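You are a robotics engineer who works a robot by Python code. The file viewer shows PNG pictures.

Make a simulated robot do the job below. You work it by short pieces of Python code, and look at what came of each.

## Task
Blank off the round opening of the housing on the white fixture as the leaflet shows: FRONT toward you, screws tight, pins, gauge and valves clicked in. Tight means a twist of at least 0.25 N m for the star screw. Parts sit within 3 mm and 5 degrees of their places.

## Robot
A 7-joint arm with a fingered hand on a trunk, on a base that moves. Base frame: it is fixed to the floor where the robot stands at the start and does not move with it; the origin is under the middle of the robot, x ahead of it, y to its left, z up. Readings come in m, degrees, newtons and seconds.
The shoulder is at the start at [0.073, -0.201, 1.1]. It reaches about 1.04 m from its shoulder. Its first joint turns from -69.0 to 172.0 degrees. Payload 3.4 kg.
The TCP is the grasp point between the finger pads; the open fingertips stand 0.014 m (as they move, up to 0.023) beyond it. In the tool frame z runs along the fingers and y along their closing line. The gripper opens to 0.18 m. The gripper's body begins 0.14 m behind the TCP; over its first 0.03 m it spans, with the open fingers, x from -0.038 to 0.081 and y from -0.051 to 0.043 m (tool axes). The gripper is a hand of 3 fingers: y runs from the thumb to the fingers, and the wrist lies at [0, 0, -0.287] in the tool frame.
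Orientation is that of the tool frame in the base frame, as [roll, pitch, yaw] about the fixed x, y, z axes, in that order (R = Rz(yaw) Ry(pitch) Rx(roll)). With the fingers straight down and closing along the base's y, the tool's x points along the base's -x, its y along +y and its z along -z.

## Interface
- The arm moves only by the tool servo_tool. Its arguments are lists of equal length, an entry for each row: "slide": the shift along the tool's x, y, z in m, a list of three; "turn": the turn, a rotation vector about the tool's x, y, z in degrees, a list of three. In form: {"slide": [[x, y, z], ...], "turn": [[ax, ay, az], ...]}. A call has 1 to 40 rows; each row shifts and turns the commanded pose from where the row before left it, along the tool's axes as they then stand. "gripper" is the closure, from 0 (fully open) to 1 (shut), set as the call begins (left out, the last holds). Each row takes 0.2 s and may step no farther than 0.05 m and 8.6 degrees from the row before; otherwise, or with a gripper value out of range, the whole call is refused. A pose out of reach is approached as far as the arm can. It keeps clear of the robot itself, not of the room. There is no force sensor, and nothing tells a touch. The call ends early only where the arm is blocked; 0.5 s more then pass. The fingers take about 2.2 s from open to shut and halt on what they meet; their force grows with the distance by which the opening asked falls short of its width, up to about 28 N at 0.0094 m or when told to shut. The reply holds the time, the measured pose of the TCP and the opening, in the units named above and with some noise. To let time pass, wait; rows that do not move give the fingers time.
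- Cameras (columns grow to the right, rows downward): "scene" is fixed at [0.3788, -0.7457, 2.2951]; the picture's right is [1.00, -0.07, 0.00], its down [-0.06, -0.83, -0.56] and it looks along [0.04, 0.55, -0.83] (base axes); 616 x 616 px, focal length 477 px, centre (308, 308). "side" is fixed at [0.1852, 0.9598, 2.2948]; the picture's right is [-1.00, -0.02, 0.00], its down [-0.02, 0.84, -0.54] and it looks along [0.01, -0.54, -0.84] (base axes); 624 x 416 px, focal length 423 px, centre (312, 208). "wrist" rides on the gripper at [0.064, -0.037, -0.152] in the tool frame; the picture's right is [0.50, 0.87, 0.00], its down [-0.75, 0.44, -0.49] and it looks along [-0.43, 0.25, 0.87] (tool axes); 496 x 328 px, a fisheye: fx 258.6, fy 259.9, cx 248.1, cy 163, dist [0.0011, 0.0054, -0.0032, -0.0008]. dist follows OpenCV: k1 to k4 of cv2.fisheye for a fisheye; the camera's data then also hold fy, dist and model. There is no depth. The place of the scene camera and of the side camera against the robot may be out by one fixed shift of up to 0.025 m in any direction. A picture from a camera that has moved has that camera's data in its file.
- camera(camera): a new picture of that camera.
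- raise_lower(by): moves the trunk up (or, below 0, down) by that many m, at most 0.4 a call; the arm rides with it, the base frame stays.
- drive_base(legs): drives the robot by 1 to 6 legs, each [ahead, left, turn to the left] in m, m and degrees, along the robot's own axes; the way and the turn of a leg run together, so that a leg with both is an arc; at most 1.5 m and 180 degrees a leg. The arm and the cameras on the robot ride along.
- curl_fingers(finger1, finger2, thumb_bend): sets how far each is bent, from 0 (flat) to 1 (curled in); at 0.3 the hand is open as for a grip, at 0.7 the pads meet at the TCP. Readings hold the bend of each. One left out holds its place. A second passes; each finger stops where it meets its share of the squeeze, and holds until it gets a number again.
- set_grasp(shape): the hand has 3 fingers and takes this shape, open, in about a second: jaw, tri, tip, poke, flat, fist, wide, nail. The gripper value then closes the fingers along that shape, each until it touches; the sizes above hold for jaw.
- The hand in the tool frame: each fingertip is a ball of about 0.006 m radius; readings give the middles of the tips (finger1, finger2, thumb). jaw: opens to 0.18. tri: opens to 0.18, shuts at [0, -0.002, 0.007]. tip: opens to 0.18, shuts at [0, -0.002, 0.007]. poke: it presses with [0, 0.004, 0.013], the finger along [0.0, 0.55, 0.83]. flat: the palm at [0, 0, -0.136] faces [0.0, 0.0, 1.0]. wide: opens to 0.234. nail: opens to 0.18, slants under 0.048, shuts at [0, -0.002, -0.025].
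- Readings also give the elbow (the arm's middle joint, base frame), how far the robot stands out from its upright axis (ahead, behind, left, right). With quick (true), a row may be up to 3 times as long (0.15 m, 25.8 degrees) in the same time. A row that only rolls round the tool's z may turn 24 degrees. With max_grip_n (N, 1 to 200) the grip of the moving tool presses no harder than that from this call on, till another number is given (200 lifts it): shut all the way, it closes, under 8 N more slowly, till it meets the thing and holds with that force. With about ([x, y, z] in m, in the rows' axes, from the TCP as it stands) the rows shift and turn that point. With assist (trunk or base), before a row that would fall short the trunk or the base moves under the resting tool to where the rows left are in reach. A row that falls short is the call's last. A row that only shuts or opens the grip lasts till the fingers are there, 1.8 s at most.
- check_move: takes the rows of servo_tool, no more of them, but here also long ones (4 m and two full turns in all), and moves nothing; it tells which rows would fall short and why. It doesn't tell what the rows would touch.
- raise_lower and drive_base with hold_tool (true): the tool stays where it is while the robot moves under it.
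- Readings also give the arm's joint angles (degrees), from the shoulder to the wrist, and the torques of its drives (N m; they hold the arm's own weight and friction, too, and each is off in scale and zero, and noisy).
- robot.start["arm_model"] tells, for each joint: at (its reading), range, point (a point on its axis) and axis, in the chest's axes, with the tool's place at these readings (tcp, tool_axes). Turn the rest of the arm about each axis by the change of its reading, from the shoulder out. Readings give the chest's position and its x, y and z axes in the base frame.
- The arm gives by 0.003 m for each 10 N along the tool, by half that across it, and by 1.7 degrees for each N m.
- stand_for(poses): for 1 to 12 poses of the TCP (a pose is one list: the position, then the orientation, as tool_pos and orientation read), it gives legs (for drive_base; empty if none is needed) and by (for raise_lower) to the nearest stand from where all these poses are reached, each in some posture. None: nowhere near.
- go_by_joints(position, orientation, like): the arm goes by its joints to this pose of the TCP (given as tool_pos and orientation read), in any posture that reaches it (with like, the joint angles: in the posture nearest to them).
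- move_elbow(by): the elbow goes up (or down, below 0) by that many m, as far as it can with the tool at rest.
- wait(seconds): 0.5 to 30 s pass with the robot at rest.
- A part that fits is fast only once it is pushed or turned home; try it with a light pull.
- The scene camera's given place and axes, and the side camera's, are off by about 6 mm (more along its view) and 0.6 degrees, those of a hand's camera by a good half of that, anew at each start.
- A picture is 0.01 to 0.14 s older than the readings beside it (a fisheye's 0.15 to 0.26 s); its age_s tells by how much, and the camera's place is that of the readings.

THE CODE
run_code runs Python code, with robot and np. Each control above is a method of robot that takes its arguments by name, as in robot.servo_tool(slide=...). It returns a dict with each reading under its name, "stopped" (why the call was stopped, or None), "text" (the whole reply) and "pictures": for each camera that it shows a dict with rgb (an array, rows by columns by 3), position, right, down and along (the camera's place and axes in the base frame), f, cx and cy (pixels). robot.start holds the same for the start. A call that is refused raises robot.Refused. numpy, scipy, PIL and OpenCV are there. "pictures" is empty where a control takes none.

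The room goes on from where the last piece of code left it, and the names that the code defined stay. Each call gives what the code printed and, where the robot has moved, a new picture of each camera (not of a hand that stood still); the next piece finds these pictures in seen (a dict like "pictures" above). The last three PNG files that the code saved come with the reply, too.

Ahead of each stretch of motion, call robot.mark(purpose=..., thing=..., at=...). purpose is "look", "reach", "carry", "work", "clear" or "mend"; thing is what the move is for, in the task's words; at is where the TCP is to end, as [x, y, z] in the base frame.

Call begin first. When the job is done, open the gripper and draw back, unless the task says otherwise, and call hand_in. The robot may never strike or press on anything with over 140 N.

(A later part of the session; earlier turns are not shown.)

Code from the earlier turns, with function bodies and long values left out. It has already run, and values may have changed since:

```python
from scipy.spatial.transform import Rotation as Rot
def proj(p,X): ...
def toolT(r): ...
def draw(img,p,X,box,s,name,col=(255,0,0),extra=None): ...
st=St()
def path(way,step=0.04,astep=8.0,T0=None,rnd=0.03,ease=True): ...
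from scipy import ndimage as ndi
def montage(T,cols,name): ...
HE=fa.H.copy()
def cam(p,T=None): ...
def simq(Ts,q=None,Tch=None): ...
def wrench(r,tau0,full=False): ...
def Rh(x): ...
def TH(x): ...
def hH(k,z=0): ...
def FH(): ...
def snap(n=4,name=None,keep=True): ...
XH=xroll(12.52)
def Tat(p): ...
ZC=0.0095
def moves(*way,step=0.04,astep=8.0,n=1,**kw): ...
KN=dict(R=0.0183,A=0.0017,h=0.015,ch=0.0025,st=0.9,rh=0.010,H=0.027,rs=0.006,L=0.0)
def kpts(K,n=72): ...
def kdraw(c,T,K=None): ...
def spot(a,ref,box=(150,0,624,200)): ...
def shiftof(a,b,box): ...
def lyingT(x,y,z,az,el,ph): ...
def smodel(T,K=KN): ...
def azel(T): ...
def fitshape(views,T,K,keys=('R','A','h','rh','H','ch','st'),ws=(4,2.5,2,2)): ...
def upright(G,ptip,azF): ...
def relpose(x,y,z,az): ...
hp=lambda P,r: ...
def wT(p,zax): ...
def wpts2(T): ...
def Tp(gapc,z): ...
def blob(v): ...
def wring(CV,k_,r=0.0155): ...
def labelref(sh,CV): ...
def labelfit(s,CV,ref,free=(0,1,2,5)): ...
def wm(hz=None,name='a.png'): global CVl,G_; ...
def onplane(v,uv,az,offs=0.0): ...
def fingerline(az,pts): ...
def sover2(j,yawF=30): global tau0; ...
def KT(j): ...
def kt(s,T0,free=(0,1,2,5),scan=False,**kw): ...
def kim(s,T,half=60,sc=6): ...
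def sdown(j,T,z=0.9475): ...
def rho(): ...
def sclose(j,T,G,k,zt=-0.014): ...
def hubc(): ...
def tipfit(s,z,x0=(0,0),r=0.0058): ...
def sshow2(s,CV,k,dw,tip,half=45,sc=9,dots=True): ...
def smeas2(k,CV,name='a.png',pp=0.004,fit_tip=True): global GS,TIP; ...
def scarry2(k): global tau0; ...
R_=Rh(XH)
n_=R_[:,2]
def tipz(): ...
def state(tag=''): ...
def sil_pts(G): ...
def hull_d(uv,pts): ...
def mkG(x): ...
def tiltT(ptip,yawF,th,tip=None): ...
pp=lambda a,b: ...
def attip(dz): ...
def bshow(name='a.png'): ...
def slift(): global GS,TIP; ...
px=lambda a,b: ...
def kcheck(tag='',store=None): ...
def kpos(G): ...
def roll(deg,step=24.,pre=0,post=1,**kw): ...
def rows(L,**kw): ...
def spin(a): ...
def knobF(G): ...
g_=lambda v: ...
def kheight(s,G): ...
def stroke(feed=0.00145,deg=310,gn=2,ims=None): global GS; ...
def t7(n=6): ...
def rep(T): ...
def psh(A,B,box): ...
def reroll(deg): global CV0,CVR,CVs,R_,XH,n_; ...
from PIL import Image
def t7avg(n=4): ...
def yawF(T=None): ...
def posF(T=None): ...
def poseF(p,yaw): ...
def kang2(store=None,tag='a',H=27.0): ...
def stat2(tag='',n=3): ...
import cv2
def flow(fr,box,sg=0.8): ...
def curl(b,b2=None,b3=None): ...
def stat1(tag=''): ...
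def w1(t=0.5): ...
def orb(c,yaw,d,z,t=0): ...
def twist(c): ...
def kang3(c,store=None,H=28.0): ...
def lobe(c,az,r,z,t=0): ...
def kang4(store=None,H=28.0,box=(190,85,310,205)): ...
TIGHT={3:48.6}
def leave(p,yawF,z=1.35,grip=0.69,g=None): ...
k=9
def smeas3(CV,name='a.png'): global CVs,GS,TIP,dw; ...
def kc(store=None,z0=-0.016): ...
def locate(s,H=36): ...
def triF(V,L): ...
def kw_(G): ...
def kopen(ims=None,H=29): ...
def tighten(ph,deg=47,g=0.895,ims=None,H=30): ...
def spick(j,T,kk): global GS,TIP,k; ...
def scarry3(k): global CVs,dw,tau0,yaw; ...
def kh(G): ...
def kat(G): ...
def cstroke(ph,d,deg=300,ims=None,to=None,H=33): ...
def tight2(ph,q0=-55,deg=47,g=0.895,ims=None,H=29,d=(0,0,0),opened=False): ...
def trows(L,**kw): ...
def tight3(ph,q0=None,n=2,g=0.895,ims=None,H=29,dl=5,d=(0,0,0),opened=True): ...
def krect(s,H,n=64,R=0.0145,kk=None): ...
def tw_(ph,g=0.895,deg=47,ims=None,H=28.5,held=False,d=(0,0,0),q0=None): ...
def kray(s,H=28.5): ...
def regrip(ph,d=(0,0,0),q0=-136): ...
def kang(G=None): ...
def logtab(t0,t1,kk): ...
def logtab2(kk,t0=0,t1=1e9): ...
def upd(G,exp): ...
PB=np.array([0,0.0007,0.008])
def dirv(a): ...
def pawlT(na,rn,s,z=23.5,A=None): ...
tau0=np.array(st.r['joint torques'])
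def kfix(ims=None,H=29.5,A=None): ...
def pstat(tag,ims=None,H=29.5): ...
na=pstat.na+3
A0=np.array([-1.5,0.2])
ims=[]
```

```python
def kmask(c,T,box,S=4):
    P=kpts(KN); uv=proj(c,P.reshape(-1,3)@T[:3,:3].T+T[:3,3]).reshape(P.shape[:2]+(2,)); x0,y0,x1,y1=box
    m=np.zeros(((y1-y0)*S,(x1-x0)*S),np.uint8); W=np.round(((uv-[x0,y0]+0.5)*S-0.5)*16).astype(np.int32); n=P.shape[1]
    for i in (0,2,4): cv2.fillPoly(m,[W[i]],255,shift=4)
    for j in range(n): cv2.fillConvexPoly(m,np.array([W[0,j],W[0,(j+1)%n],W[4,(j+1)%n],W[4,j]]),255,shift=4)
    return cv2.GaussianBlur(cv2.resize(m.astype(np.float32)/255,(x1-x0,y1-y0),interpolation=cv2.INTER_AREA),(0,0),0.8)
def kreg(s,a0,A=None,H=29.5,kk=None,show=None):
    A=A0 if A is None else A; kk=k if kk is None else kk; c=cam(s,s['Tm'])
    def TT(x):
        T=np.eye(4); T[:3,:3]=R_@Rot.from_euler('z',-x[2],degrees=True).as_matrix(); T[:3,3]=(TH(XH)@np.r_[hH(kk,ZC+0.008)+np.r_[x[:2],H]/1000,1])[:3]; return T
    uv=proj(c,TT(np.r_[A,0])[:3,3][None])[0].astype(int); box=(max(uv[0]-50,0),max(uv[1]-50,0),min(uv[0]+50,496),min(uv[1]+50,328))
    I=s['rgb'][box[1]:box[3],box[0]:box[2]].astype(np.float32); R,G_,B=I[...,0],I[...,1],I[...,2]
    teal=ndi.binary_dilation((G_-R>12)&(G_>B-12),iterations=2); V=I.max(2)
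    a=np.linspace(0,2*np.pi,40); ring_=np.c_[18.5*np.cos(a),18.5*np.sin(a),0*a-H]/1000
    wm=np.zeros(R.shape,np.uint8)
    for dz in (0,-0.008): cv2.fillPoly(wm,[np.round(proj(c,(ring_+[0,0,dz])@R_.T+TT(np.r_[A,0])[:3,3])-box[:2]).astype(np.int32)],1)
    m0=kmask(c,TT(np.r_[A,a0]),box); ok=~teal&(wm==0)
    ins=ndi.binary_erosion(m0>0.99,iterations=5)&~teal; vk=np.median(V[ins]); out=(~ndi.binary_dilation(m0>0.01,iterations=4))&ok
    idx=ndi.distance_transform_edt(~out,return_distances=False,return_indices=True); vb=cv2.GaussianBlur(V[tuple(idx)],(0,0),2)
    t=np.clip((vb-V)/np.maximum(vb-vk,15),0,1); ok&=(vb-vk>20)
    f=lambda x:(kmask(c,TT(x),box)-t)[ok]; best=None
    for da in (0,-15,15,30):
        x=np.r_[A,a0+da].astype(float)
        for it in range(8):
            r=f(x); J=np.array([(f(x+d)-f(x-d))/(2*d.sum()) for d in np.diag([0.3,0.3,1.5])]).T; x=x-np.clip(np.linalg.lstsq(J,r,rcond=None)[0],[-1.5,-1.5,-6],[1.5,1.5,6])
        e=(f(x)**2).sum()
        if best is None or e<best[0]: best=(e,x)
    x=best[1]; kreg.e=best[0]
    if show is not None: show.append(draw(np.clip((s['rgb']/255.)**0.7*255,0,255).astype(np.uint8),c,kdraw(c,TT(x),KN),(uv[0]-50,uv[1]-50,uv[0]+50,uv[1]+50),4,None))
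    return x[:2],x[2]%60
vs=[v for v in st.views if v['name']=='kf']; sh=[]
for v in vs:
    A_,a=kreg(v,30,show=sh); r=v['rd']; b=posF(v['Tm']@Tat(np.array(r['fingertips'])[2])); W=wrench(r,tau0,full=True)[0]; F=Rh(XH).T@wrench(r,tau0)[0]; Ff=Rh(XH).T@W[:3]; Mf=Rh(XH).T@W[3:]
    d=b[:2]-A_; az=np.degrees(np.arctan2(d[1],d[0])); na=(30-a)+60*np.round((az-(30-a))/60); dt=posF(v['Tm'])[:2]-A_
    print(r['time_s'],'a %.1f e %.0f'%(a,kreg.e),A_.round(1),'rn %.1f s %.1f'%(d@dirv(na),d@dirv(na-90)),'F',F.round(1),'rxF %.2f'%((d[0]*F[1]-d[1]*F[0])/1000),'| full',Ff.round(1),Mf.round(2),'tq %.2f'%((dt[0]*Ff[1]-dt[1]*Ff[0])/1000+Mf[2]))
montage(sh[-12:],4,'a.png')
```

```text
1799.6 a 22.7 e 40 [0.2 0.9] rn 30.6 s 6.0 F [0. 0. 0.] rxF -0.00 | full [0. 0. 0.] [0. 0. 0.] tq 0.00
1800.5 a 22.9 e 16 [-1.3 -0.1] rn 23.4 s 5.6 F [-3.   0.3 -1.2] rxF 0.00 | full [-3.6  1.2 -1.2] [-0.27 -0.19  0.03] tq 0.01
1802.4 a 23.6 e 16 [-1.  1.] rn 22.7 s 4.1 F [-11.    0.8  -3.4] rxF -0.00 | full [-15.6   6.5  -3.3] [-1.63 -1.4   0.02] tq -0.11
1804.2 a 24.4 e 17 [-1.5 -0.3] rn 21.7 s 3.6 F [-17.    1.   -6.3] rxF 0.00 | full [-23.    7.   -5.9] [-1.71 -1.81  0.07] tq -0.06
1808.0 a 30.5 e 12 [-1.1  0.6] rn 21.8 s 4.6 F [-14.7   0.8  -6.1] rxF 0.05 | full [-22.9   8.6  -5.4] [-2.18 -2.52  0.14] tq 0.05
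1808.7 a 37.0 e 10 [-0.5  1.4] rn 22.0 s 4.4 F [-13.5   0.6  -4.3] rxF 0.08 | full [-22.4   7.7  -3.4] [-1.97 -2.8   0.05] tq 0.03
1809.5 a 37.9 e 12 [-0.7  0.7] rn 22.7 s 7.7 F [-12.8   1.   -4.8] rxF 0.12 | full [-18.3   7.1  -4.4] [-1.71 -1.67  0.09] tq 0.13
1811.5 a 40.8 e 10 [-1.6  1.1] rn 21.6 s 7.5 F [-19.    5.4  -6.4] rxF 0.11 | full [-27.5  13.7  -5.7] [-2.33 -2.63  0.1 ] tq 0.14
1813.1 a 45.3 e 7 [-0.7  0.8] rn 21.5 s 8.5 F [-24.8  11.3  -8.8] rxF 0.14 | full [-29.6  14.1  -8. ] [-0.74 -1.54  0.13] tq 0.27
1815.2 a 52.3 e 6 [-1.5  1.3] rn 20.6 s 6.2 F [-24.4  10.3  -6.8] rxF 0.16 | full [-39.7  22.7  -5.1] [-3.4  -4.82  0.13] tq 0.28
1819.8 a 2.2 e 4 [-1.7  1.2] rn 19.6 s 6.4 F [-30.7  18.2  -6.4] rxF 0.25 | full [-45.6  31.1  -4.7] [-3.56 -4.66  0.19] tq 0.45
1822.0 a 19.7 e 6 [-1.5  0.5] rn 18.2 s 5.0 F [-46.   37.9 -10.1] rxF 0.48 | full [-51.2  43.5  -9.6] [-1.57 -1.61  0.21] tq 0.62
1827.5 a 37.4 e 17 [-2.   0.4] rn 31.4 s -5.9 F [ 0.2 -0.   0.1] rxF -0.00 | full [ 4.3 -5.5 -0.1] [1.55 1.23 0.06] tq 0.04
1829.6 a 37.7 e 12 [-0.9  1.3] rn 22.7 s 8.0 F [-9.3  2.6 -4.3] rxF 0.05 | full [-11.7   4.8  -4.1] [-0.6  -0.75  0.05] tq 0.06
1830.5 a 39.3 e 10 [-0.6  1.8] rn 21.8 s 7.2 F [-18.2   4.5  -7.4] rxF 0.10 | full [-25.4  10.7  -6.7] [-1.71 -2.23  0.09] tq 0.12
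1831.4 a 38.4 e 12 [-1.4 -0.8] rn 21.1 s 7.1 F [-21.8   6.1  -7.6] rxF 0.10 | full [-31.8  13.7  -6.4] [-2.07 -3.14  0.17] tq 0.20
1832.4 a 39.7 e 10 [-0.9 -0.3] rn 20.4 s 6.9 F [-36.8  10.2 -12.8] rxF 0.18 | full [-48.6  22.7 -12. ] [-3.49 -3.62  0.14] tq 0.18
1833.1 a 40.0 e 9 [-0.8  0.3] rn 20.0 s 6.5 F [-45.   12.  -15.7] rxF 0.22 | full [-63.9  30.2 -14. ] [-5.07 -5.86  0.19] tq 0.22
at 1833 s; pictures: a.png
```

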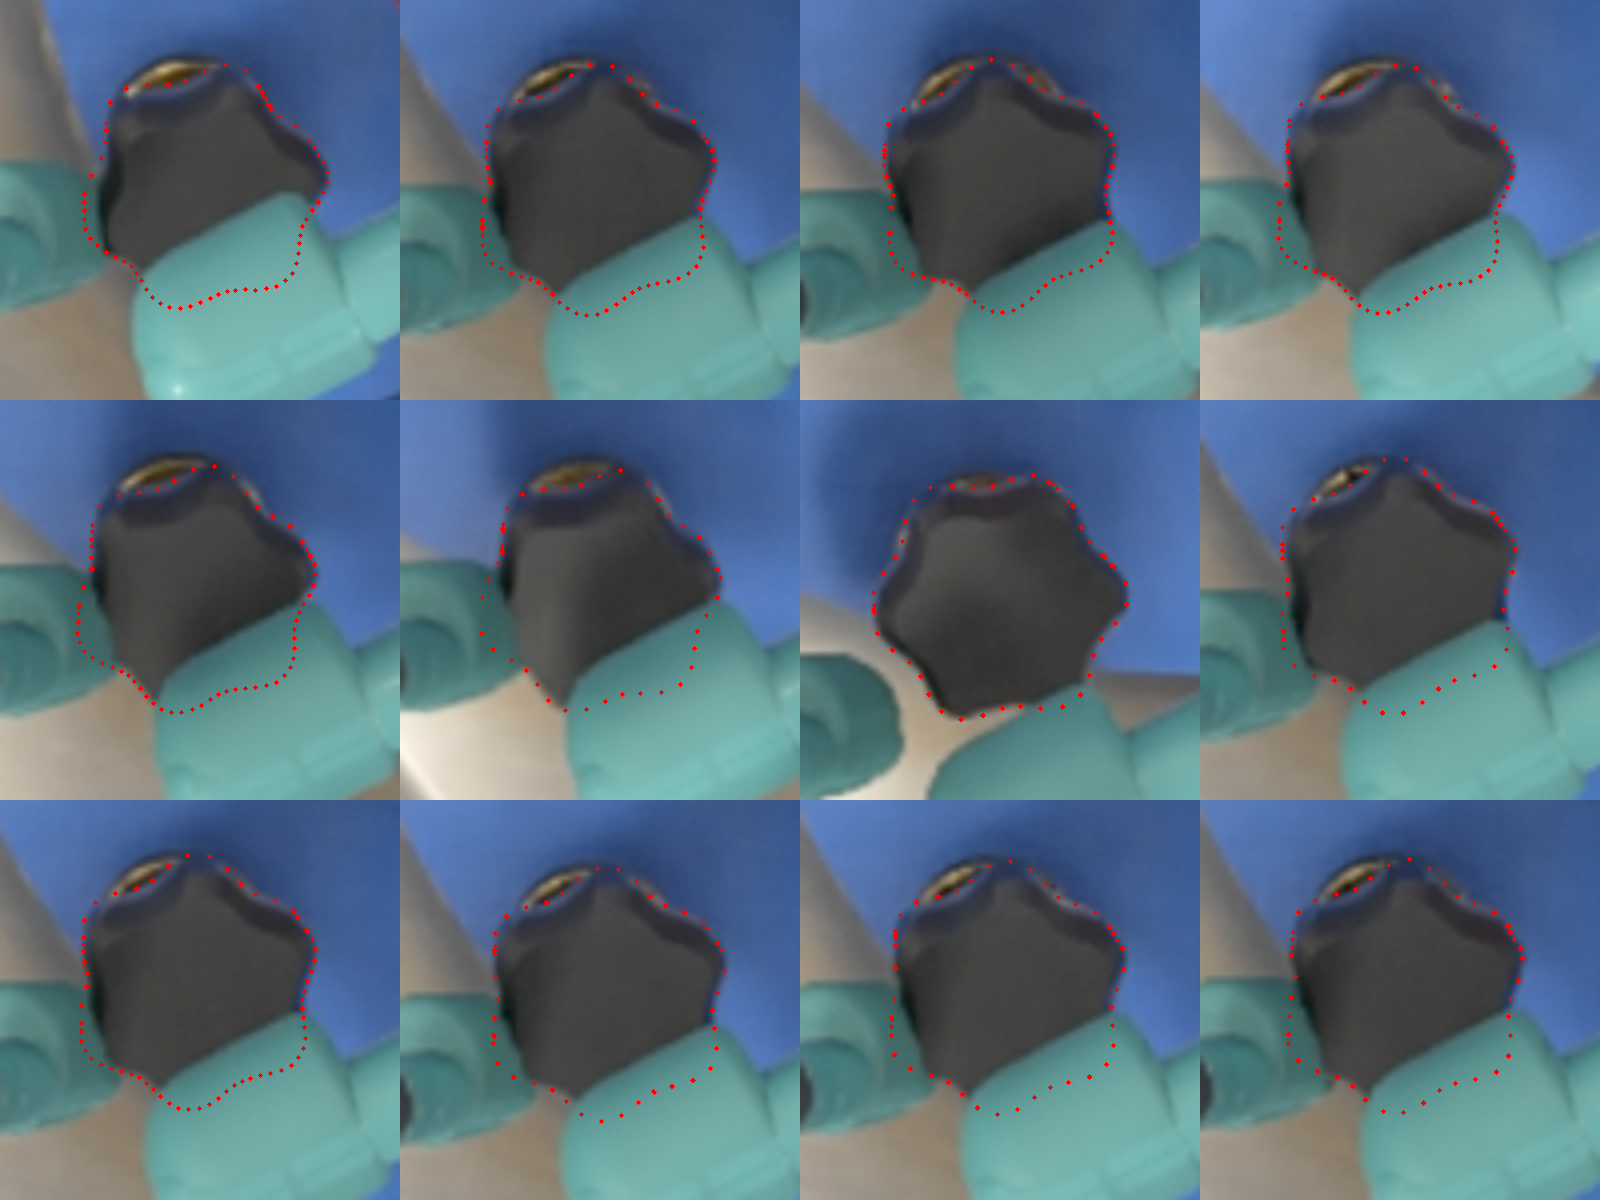

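```python
def pstat(tag,ims=None,H=29.5,a0=30):
    s=snap(2,'kf'); A,a=kreg(s,a0,H=H,show=ims); r=st.r; tp=np.array(r['fingertips'])[2]; b=posF(s['Tm']@Tat(tp)); F=FH(); d=b[:2]-A
    az=np.degrees(np.arctan2(d[1],d[0])); na=((30-a)+60*np.round((az-(30-a))/60))%360; tq=(d[0]*F[1]-d[1]*F[0])/1000
    print(tag,'KNOB %.1f at'%a,A.round(1),'e %.0f'%kreg.e,'| n %.0f rn %.1f s %.1f z %.1f'%(na,d@dirv(na),d@dirv(na-90),b[2]),'| F',F.round(1),'N %.1f T %.1f'%(F[:2]@dirv(na),F[:2]@dirv(na-90)),'| rxF %.2f t7'%tq,r['joint torques'][6],'tip',(tp*1000).round(1))
    pstat.na=na; pstat.s=d@dirv(na-90); pstat.F=F; pstat.N=F[:2]@dirv(na); pstat.tq=tq; pstat.A=A; pstat.a=a; return a
ims=[]
moves(pawlT(172,12,8,21.5),pawlT(172,32,7,22),step=0.008,n=2); pstat('off',ims); TIGHT[5]=pstat.a; montage(ims,4,'a.png')
# reach of the other five from this stand
for kk in (3,1,11,9,7):
    k=kk; n0=(30-TIGHT[kk]-150)%60+150; q=simq(path([pawlT(n0,32,8,70),pawlT(n0,32,8,21.5),pawlT(n0-28,-3,9,21.5)])); print(kk,round(n0),q[-1,:8].round(1),q[:,7].max().round(2))
k=5
```

```text
off KNOB 37.0 at [-2.1  1.8] e 18 | n 173 rn 31.1 s 7.6 z 22.4 | F [ 0.1 -0.3 -0.3] N -0.1 T -0.3 | rxF 0.01 t7 -0.05 tip [ 0.1 -0.6  7.3]
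3 161 [102.5  26.2 -91.5  40.3 -89.3  89.   62.3   0. ] 0.0
1 165 [102.9  50.6 -91.7  63.5 -89.6  88.8  57.5   0. ] 0.0
11 156 [103.5  73.  -92.2 101.3 -90.4  88.8  81.9   0. ] 0.0
9 180 [103.   63.4 -91.9 121.4 -90.9  88.9  87.7   0. ] 0.0
7 167 [103.1  36.7 -91.9 101.5 -90.2  88.7 107.2   0. ] 0.0
at 1835 s; pictures: scene, wrist, side, a.png
```

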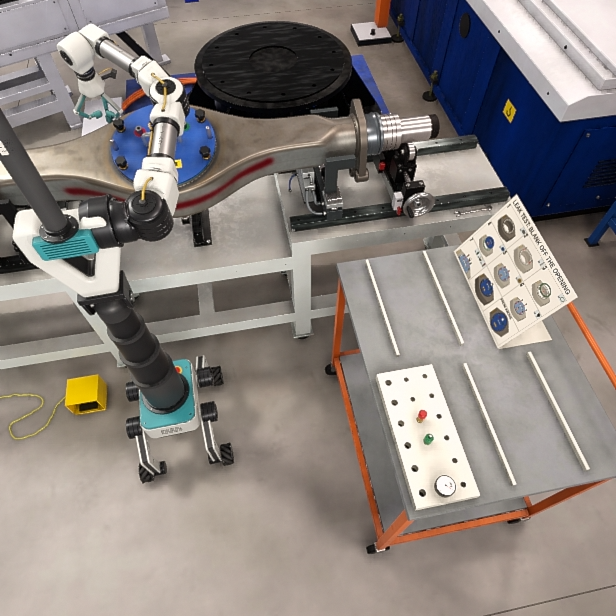

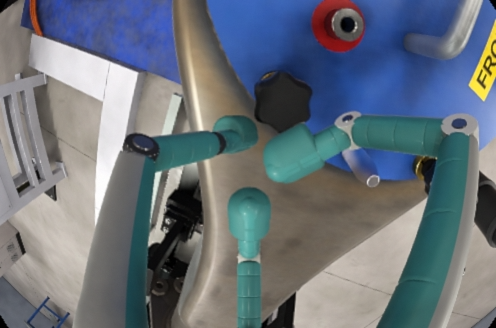

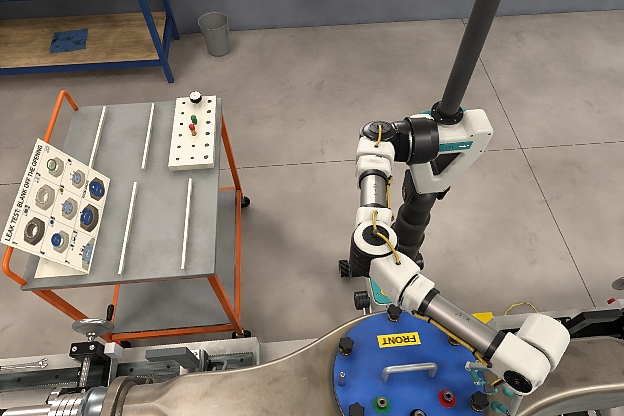

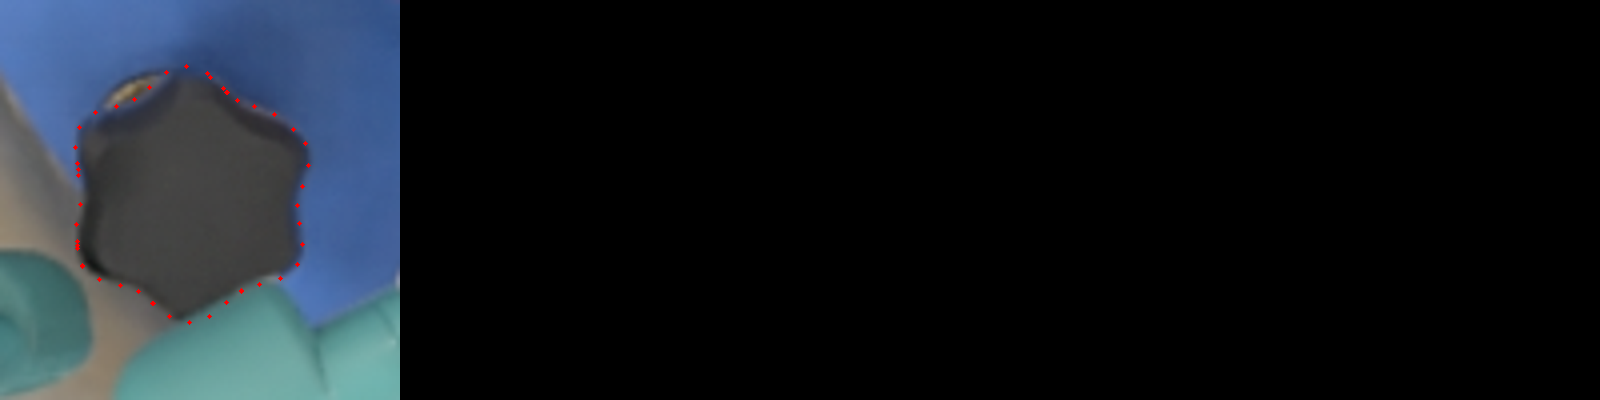

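```python
def pgo(kk,n0=None,zt=62):
    global k,A0,tau0
    T1=st.T.copy(); T1[:3,3]+=n_*(zt-22)/1000; k=kk; A0=np.array([-1.2,0.3]); n0=(30-TIGHT[kk]-150)%60+150 if n0 is None else n0
    T3=pawlT(n0,33,7,21.5); robot.mark(purpose='reach',thing='star screw',at=[round(float(x),3) for x in T3[:3,3]])
    moves(T1,pawlT(n0,34,7,zt),T3,step=0.025,n=3); tau0=np.array(st.r['joint torques']); ims=[]; pstat('k %d'%kk,ims,a0=TIGHT[kk]); A0=pstat.A; montage(ims,2,'a.png')
pgo(3)
```

```text
k 3 KNOB 45.7 at [0.2 2.2] e 38 | n 164 rn 33.4 s 9.2 z 21.6 | F [0. 0. 0.] N 0.0 T 0.0 | rxF -0.00 t7 -0.02 tip [ 0.1 -0.6  7.3]
at 1838 s; pictures: scene, wrist, side, a.png
```

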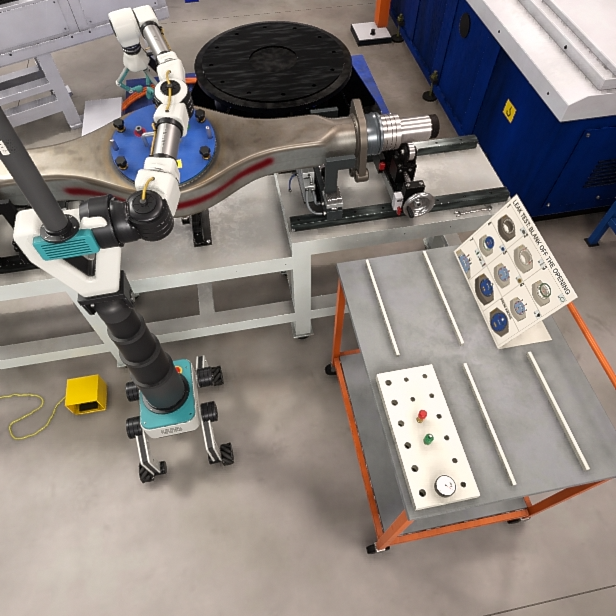

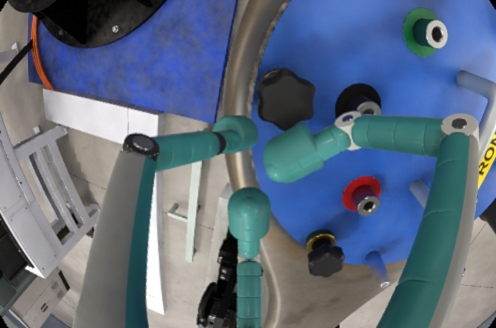

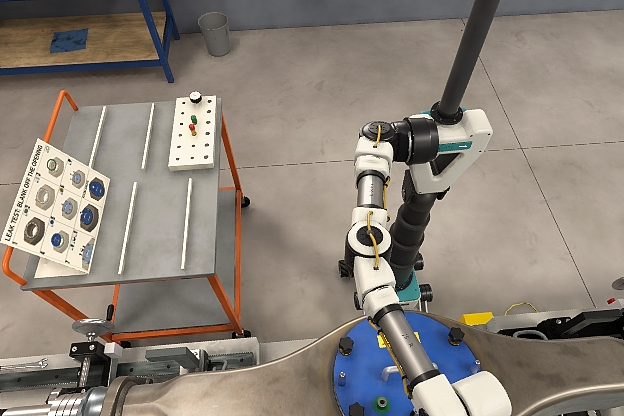

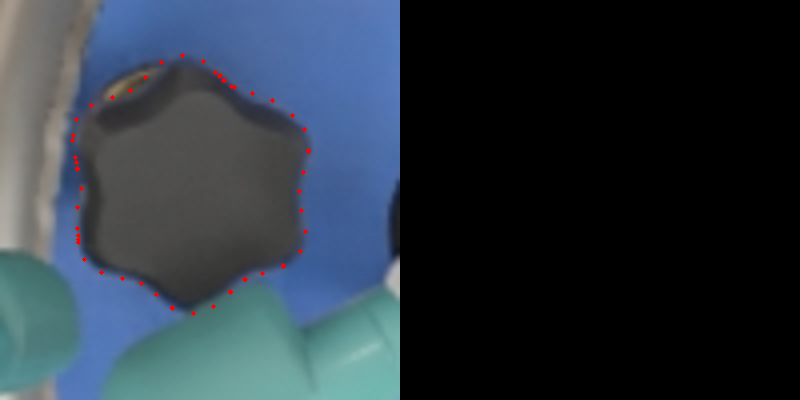

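```python
def ppush(steps,ims,Fmax=48):
    for dn,rn,s_ in steps:
        ppush.na=pstat.na-dn; moves(pawlT(ppush.na,rn,s_,21.5),step=0.007,n=0); a0=pstat.a; pstat('rn %.0f'%rn,ims,a0=a0); ppush.cum+=(pstat.a-a0+20)%60-20
        if pstat.N>Fmax or pstat.s>12 or pstat.s<0 or np.hypot(*(pstat.A-A0))>4.5: print('halt'); break
    print('turned %.1f'%ppush.cum)
robot.mark(purpose='work',thing='star screw',at=[round(float(x),3) for x in pawlT(150,18,8,21.5)[:3,3]])
ims=[]; ppush.cum=0; A0=np.array([-0.3,1.5]); ppush([(0,10,9),(2,1,10),(6,-3,10.5)],ims); montage(ims,4,'a.png')
```

```text
rn 10 KNOB 51.5 at [-0.7  0.7] e 11 | n 158 rn 22.1 s 7.0 z 21.4 | F [-13.6   6.6  -4.6] N 15.1 T 1.1 | rxF 0.08 t7 -0.03 tip [ 0.1 -0.6  7.3]
rn 1 KNOB 3.5 at [-0.6  1.9] e 9 | n 146 rn 19.6 s 6.0 z 20.9 | F [-18.5  12.6  -4. ] N 22.4 T 0.3 | rxF 0.13 t7 0.1 tip [ 0.5 -1.1  8.5]
rn -3 KNOB 14.6 at [-1.5  1.4] e 12 | n 135 rn 19.1 s 5.7 z 19.7 | F [-29.2  32.4  -9.6] N 43.5 T 2.6 | rxF 0.20 t7 0.12 tip [ 0.5 -1.1  8.5]
turned 28.9
at 1844 s; pictures: scene, wrist, side, a.png
```

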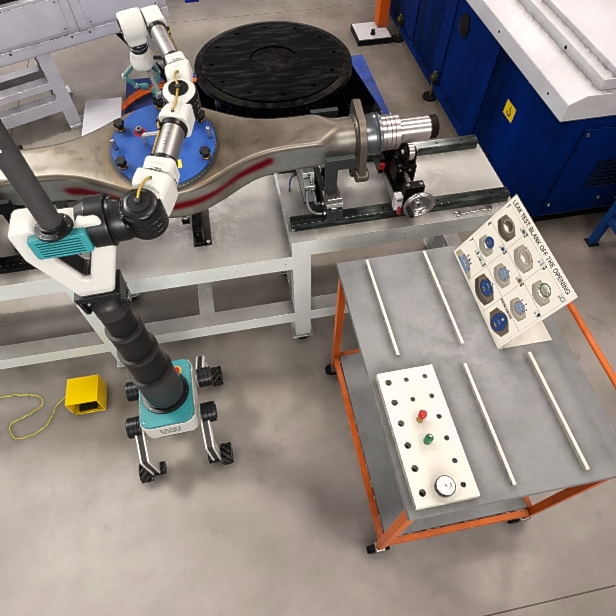

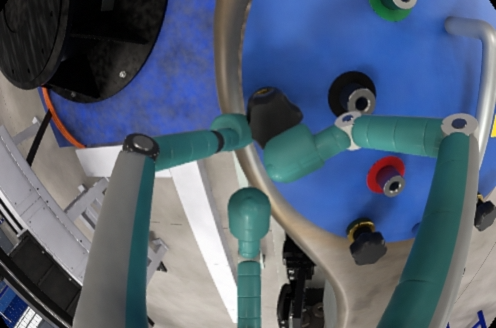

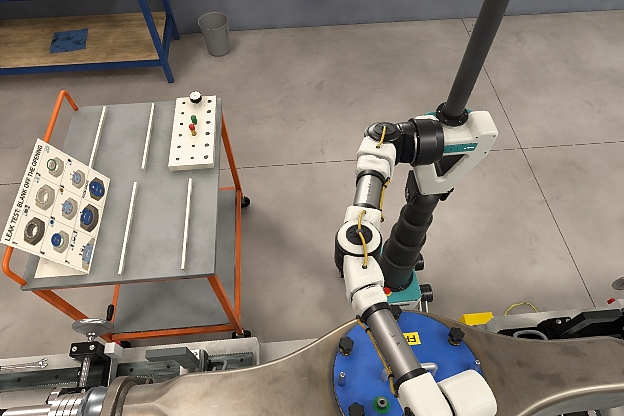

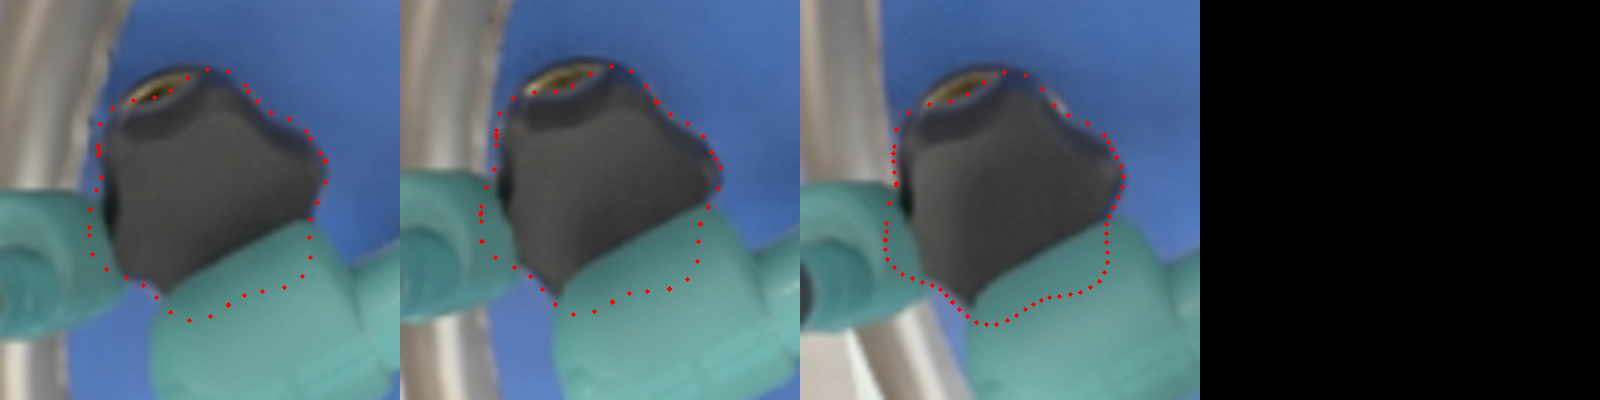

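```python
ims=[]; ppush([(0,10,7.5),(8,10,9),(16,10,9)],ims); montage(ims,4,'a.png')
```

```text
rn 10 KNOB 21.5 at [-2.9  0.9] e 8 | n 128 rn 18.6 s 7.1 z 20.2 | F [-12.1  16.8  -2.4] N 20.7 T 1.0 | rxF 0.13 t7 -0.03 tip [ 0.5 -1.1  8.5]
rn 10 KNOB 31.1 at [-0.2 -0. ] e 17 | n 119 rn 20.3 s 7.6 z 22.5 | F [-9.4 17.  -1.9] N 19.4 T -0.0 | rxF 0.15 t7 -0.03 tip [0.8 0.  7.6]
rn 10 KNOB 30.3 at [-0.4  0.4] e 40 | n 60 rn 21.8 s -0.6 z 25.8 | F [-1.5 17.9  3.6] N 14.7 T -10.3 | rxF 0.22 t7 0.03 tip [-0.3 -2.   7.5]
halt
turned 44.6
at 1850 s; pictures: scene, wrist, side, a.png
```

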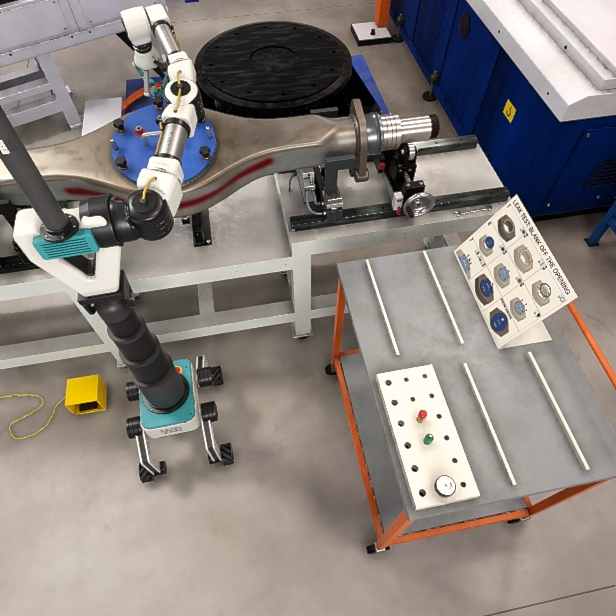

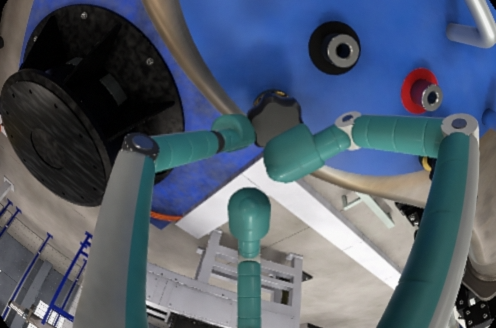

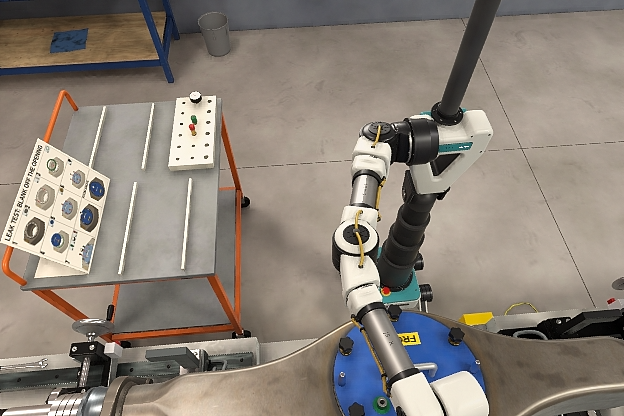

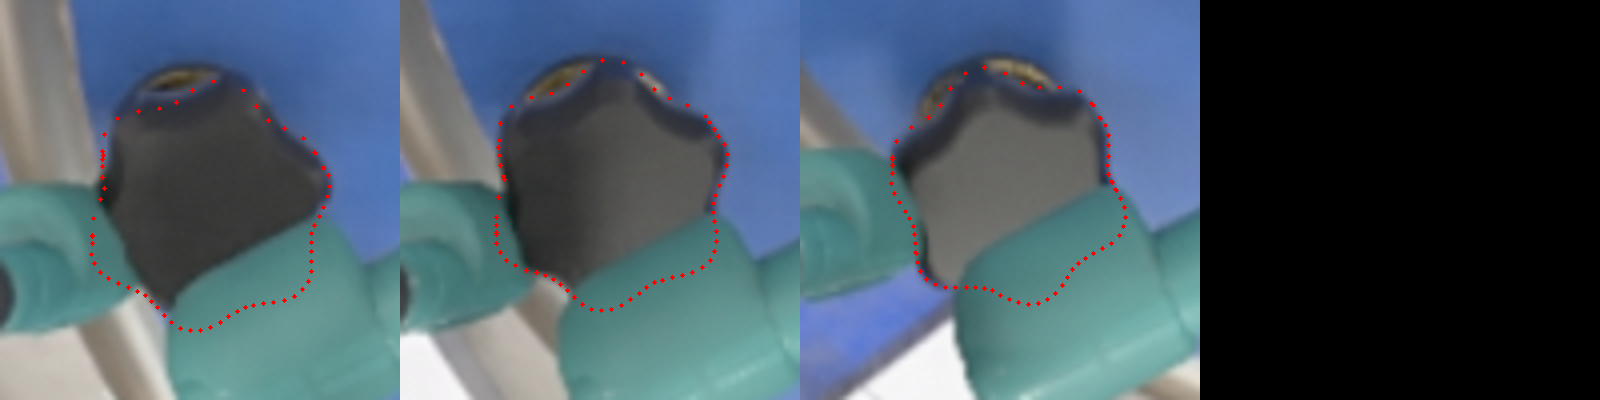

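```python
def parc(n1,n2,r=34,s=6,z=21.5): return [pawlT(a,r,s,z) for a in np.linspace(n1,n2,int(abs(n2-n1)//15)+2)]
def pwipe(n0,ims,Nt=35,rn=2,s_=9,nmin=100,dn=10):
    "press and go round with the lobe until the knob stays behind"
    na=n0; still=0
    while na>=nmin:
        moves(pawlT(na,rn,s_,21.5),step=0.008,n=0); pwipe.at=(na,rn,s_); a0=pstat.a; pstat('n %.0f rn %.0f'%(na,rn),ims,a0=a0); d=(pstat.a-a0+20)%60-20; ppush.cum+=d
        Fm=np.hypot(*pstat.F[:2])
        if Fm>58 or np.hypot(*(pstat.A-A0))>5: print('halt'); break
        if na<n0 and d<3 and pstat.tq>0.3: print('stalled'); break
        still=still+1 if (na<n0 and d<3) else 0
        if still==2: print('slid'); break
        rn=float(np.clip(rn+(Fm-Nt)/2.5,-6,12)); na-=dn
    print('turned %.1f'%ppush.cum)
def poff(z=22):
    "ease the thumb straight off along its line of push"
    b=posF(toolT(st.r)@Tat(PB))[:2]; c=posF(st.T@Tat(PB))[:2]; u=(b-c)/np.linalg.norm(b-c); r_=(b-A0)/np.linalg.norm(b-A0)
    Ts=[]
    for p in (b-2*u,b+11*r_):
        T=st.T.copy(); T[:3,3]+=R_@np.r_[p-c,0]/1000; Ts.append(T)
    poff.az=np.degrees(np.arctan2(*(b-A0)[::-1]))%360; return Ts
Ts=poff(); ims=[]
moves(*Ts,*parc(poff.az+18,180),step=0.012,n=2); tau0=np.array(st.r['joint torques']); a0=pstat.a; pstat('back',ims); ppush.cum+=(pstat.a-a0+20)%60-20
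if abs(pstat.na-180)<20: pwipe(pstat.na,ims)
montage(ims,4,'a.png')
```

```text
back KNOB 29.2 at [-0.8  0.2] e 25 | n 181 rn 32.9 s 8.3 z 21.5 | F [0. 0. 0.] N 0.0 T 0.0 | rxF -0.00 t7 -0.03 tip [0.7 0.  7.8]
n 181 rn 2 KNOB 30.9 at [-1.8  0.5] e 14 | n 179 rn 20.1 s 8.5 z 21.3 | F [-22.4   0.6  -7.6] N 22.4 T 0.2 | rxF 0.19 t7 0.04 tip [0.7 0.  7.8]
n 171 rn -3 KNOB 29.9 at [-0.1  2. ] e 13 | n 120 rn 19.6 s 0.9 z 24.7 | F [-17.8  11.4   1.6] N 18.8 T -9.7 | rxF 0.21 t7 0.08 tip [-0.1 -5.2  8.8]
n 161 rn -6 KNOB 28.2 at [-0.6  0.8] e 10 | n 122 rn 19.5 s 4.0 z 23.0 | F [-19.7  16.4  -1.2] N 24.3 T -8.1 | rxF 0.26 t7 0.12 tip [-0.1 -5.2  8.8]
slid
turned 42.5
at 1859 s; pictures: scene, wrist, side, a.png
```

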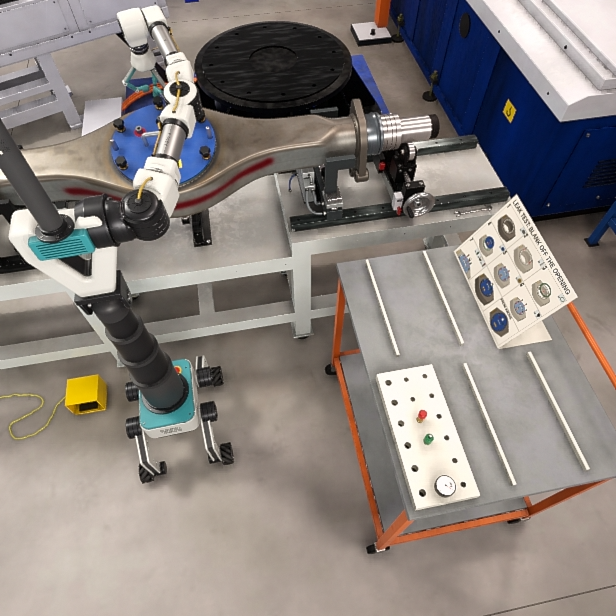

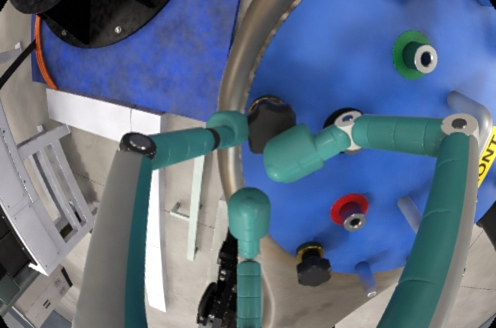

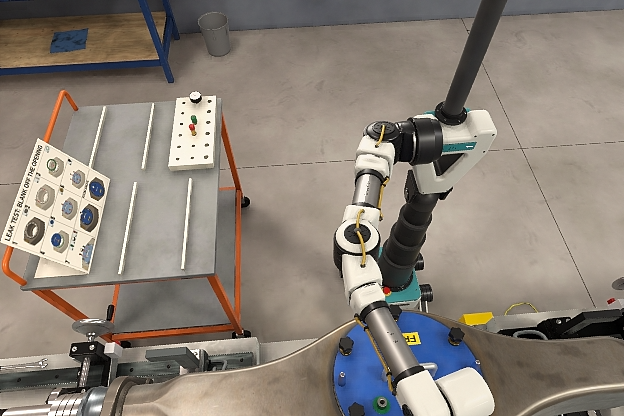

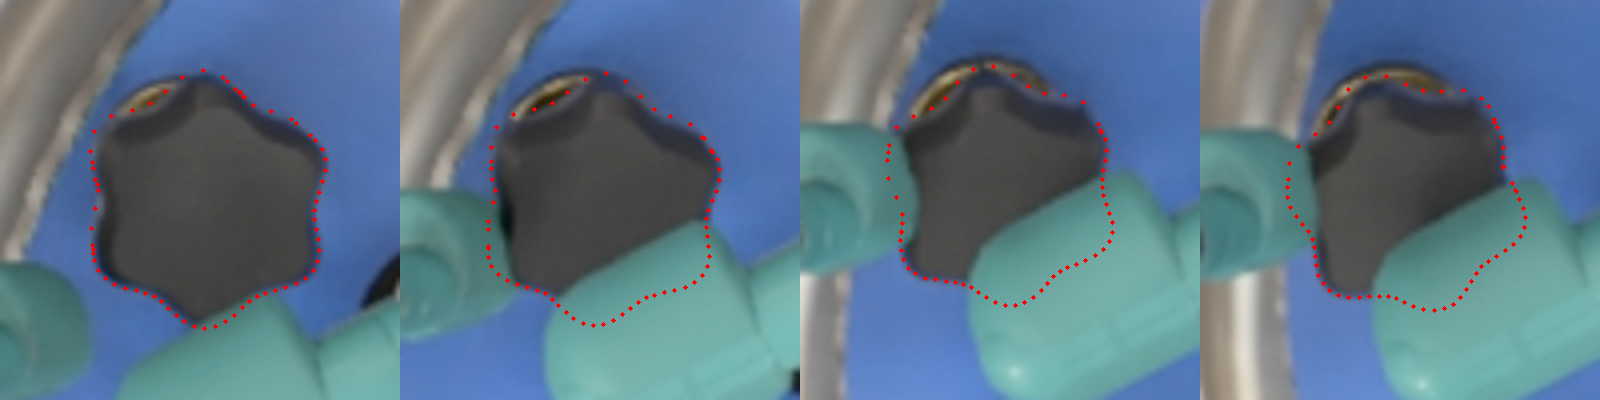

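```python
ims=[]
for na,rn,s_ in ((158,-11,8),(155,-15,7)):
    moves(pawlT(na,rn,s_,21.5),step=0.008,n=0); pstat('n %.0f rn %.0f'%(na,rn),ims,a0=pstat.a)
    if pstat.tq>0.37 or np.hypot(*pstat.F[:2])>45: break
montage(ims,4,'a.png')
```

```text
n 158 rn -11 KNOB 29.5 at [-0.3 -1. ] e 17 | n 121 rn 18.1 s 8.3 z 21.6 | F [-24.8  24.7  -2.6] N 33.9 T -8.8 | rxF 0.44 t7 0.17 tip [ 0.8 -7.4 10. ]
at 1862 s; pictures: scene, wrist, side, a.png
```

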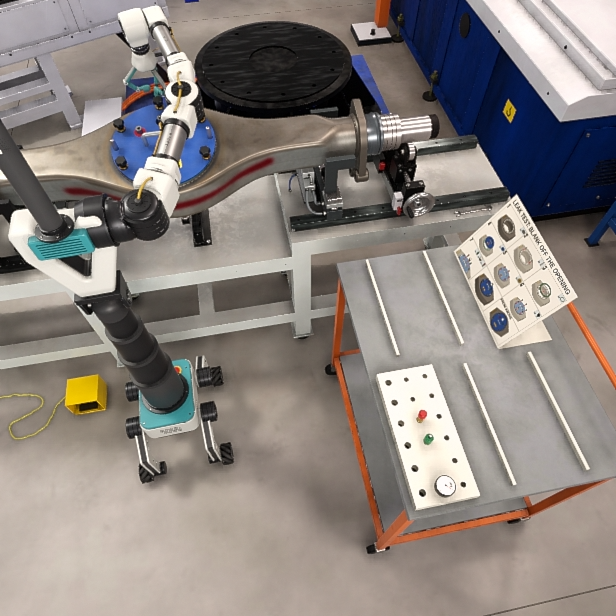

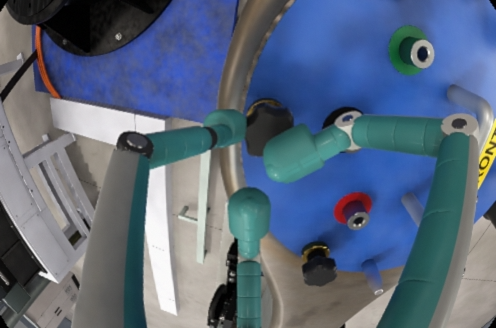

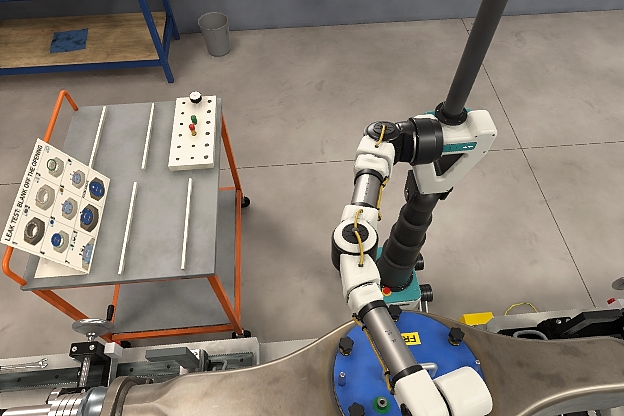

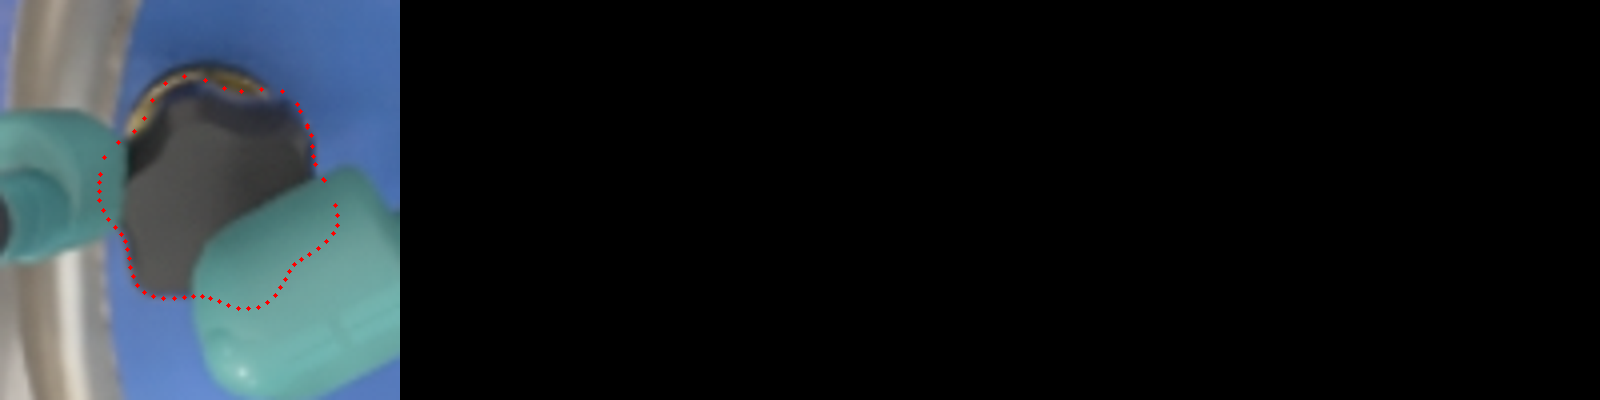

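```python
ims=[]; moves(*poff(),step=0.010,n=2); pstat('off',ims); TIGHT[3]=pstat.a
if abs((pstat.a-29.5+30)%60-30)<4: pgo(1)
```

```text
off KNOB 35.0 at [-2.7  0.9] e 10 | n 115 rn 24.6 s 2.3 z 21.9 | F [-0.3 -0.4 -0.2] N -0.2 T -0.4 | rxF 0.01 t7 0.12 tip [-0.1 -0.8  7.8]
at 1864 s; pictures: scene, wrist, side
```

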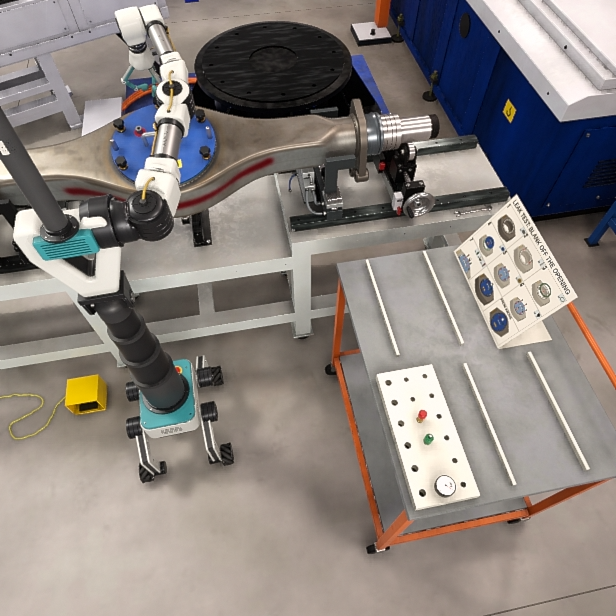

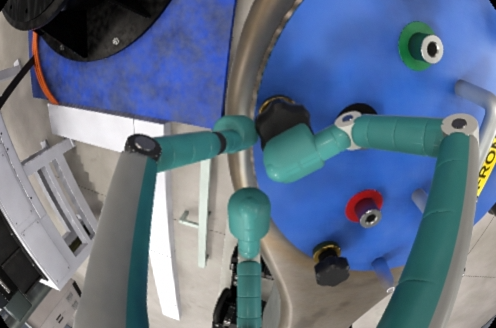

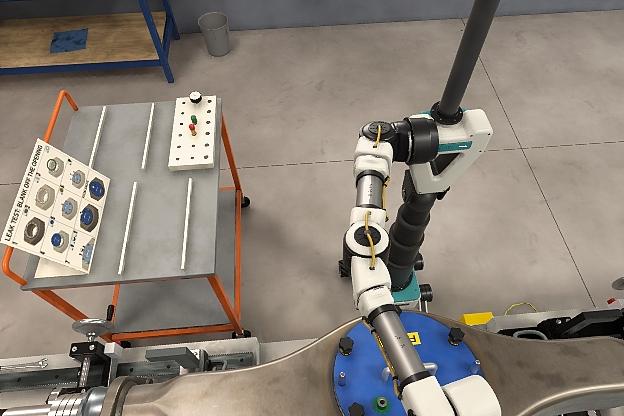

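```python
def pup():
    T1=st.T.copy(); b=posF(st.T@Tat(PB))[:2]-A0; T1[:3,3]+=R_@np.r_[b/np.linalg.norm(b)*0.008,0.040]; robot.mark(purpose='clear',thing='star screw',at=[round(float(x),3) for x in T1[:3,3]])
    moves(T1,step=0.02,n=2); ims=[]; pstat('up',ims,a0=pstat.a); TIGHT[k]=round(pstat.a,1); return ims
ims=pup(); im0=ims[0]; pgo(1,zt=62) if False else None
def pgo(kk,n0=None,zt=62):
    global k,A0,tau0
    k=kk; A0=np.array([-1.2,0.3]); n0=(30-TIGHT[kk]-150)%60+150 if n0 is None else n0
    T3=pawlT(n0,33,7,21.5); robot.mark(purpose='reach',thing='star screw',at=[round(float(x),3) for x in T3[:3,3]])
    moves(pawlT(n0,34,7,zt),T3,step=0.025,n=3); tau0=np.array(st.r['joint torques']); ims=[]; pstat('k %d'%kk,ims,a0=TIGHT[kk]); A0=(pstat.A+A0)/2; ppush.cum=0; return ims
ims+=pgo(1); montage(ims,2,'a.png')
```

```text
up KNOB 35.0 at [-0.4  0.4] e 41 | n 115 rn 32.8 s -1.5 z 61.4 | F [-0.  -0.5 -0.2] N -0.4 T -0.2 | rxF 0.01 t7 0.07 tip [-0.1 -0.8  7.8]
k 1 KNOB 26.0 at [-1.  2.] e 89 | n 124 rn 30.3 s -16.7 z 21.4 | F [0. 0. 0.] N 0.0 T 0.0 | rxF -0.00 t7 -0.01 tip [-0.1 -0.8  7.8]
at 1869 s; pictures: scene, wrist, side, a.png
```

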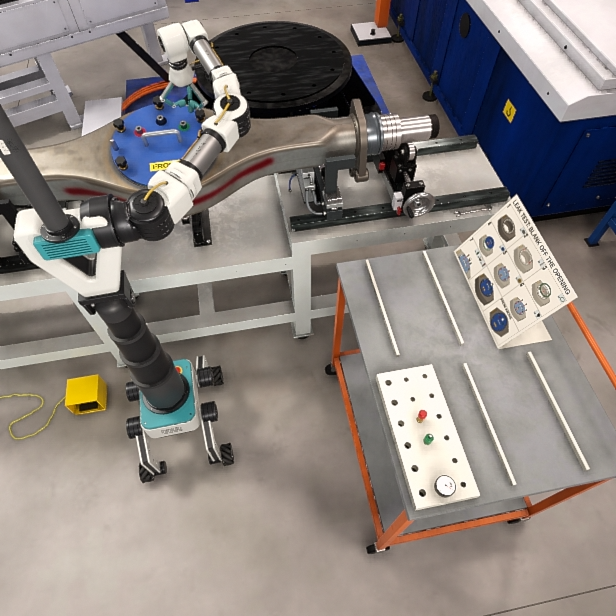

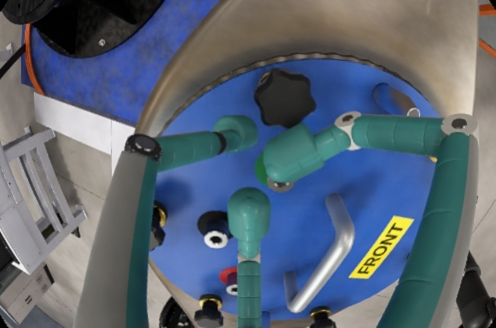

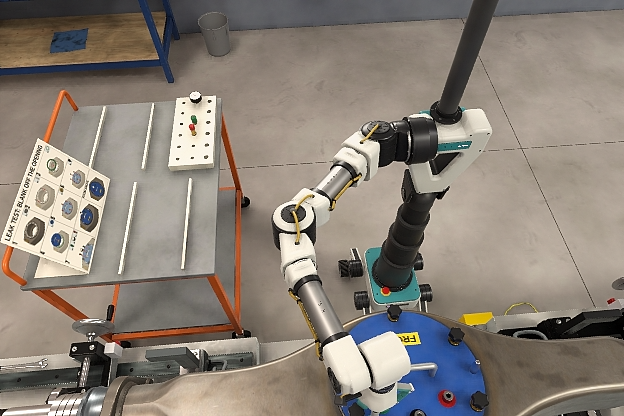

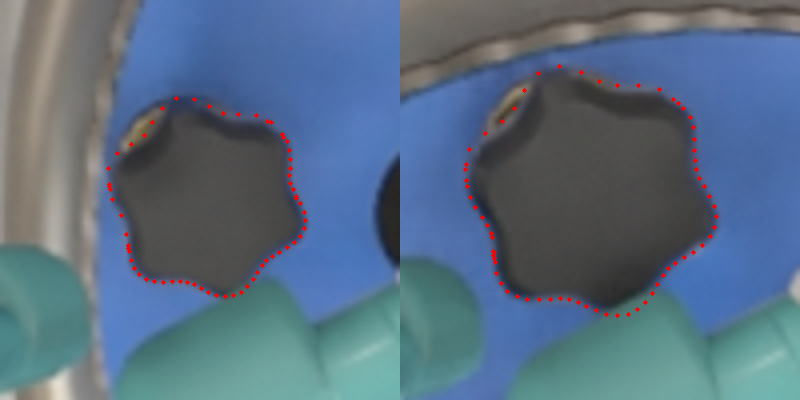

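```python
def ktrack(kk,t0,t1=1e9,dt=8,maxn=24):
    out=[]; sh=[]; last=-99
    P=(TH(XH)@np.r_[hH(kk,ZC+0.008+0.0295),1])[:3]
    for v in st.views:
        t=v['rd']['time_s']
        if not(t0<=t<=t1) or t-last<dt or 'Tm' not in v: continue
        c=cam(v,v['Tm']); pc=np.linalg.inv(v['Tm']@HE)@np.r_[P,1]
        if pc[2]<0.05 or np.linalg.norm(pc[:3])>0.36: continue
        uv=proj(c,P[None])[0]
        if not(25<uv[0]<470 and 22<uv[1]<305): continue
        r=int(0.021*258/np.linalg.norm(pc[:3])); I=v['rgb'][int(uv[1])-r:int(uv[1])+r,int(uv[0])-r:int(uv[0])+r].astype(float)
        if I.size==0 or ((I[...,1]-I[...,0]>12)&(I[...,1]>I[...,2]-12)).mean()>0.25: continue
        try: s1=[]; A,a=kreg(v,30,A=np.array([-1.,0.5]),kk=kk,show=s1)
        except Exception as ex: continue
        out.append((t,round(a,1),A.round(1).tolist(),round(kreg.e))); sh+=s1; last=t
    for o in out: print(o)
    return sh
sh=ktrack(1,1470); montage([np.array(Image.fromarray(np.array(x)).resize((300,300))) for x in sh[:24]],6,'a.png')
```

```text
(1476.2, np.float64(44.5), [-0.0, 1.7], 15)
(1500.4, np.float64(44.1), [-0.6, -0.3], 38)
(1528.2, np.float64(41.9), [5.0, -1.4], 129)
(1572.4, np.float64(44.1), [-2.2, -0.2], 44)
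(1598.8, np.float64(40.9), [-1.1, -0.3], 45)
(1617.5, np.float64(38.8), [0.4, -1.1], 42)
(1869.1, np.float64(26.1), [-1.1, 2.0], 91)
at 1869 s; pictures: a.png
```

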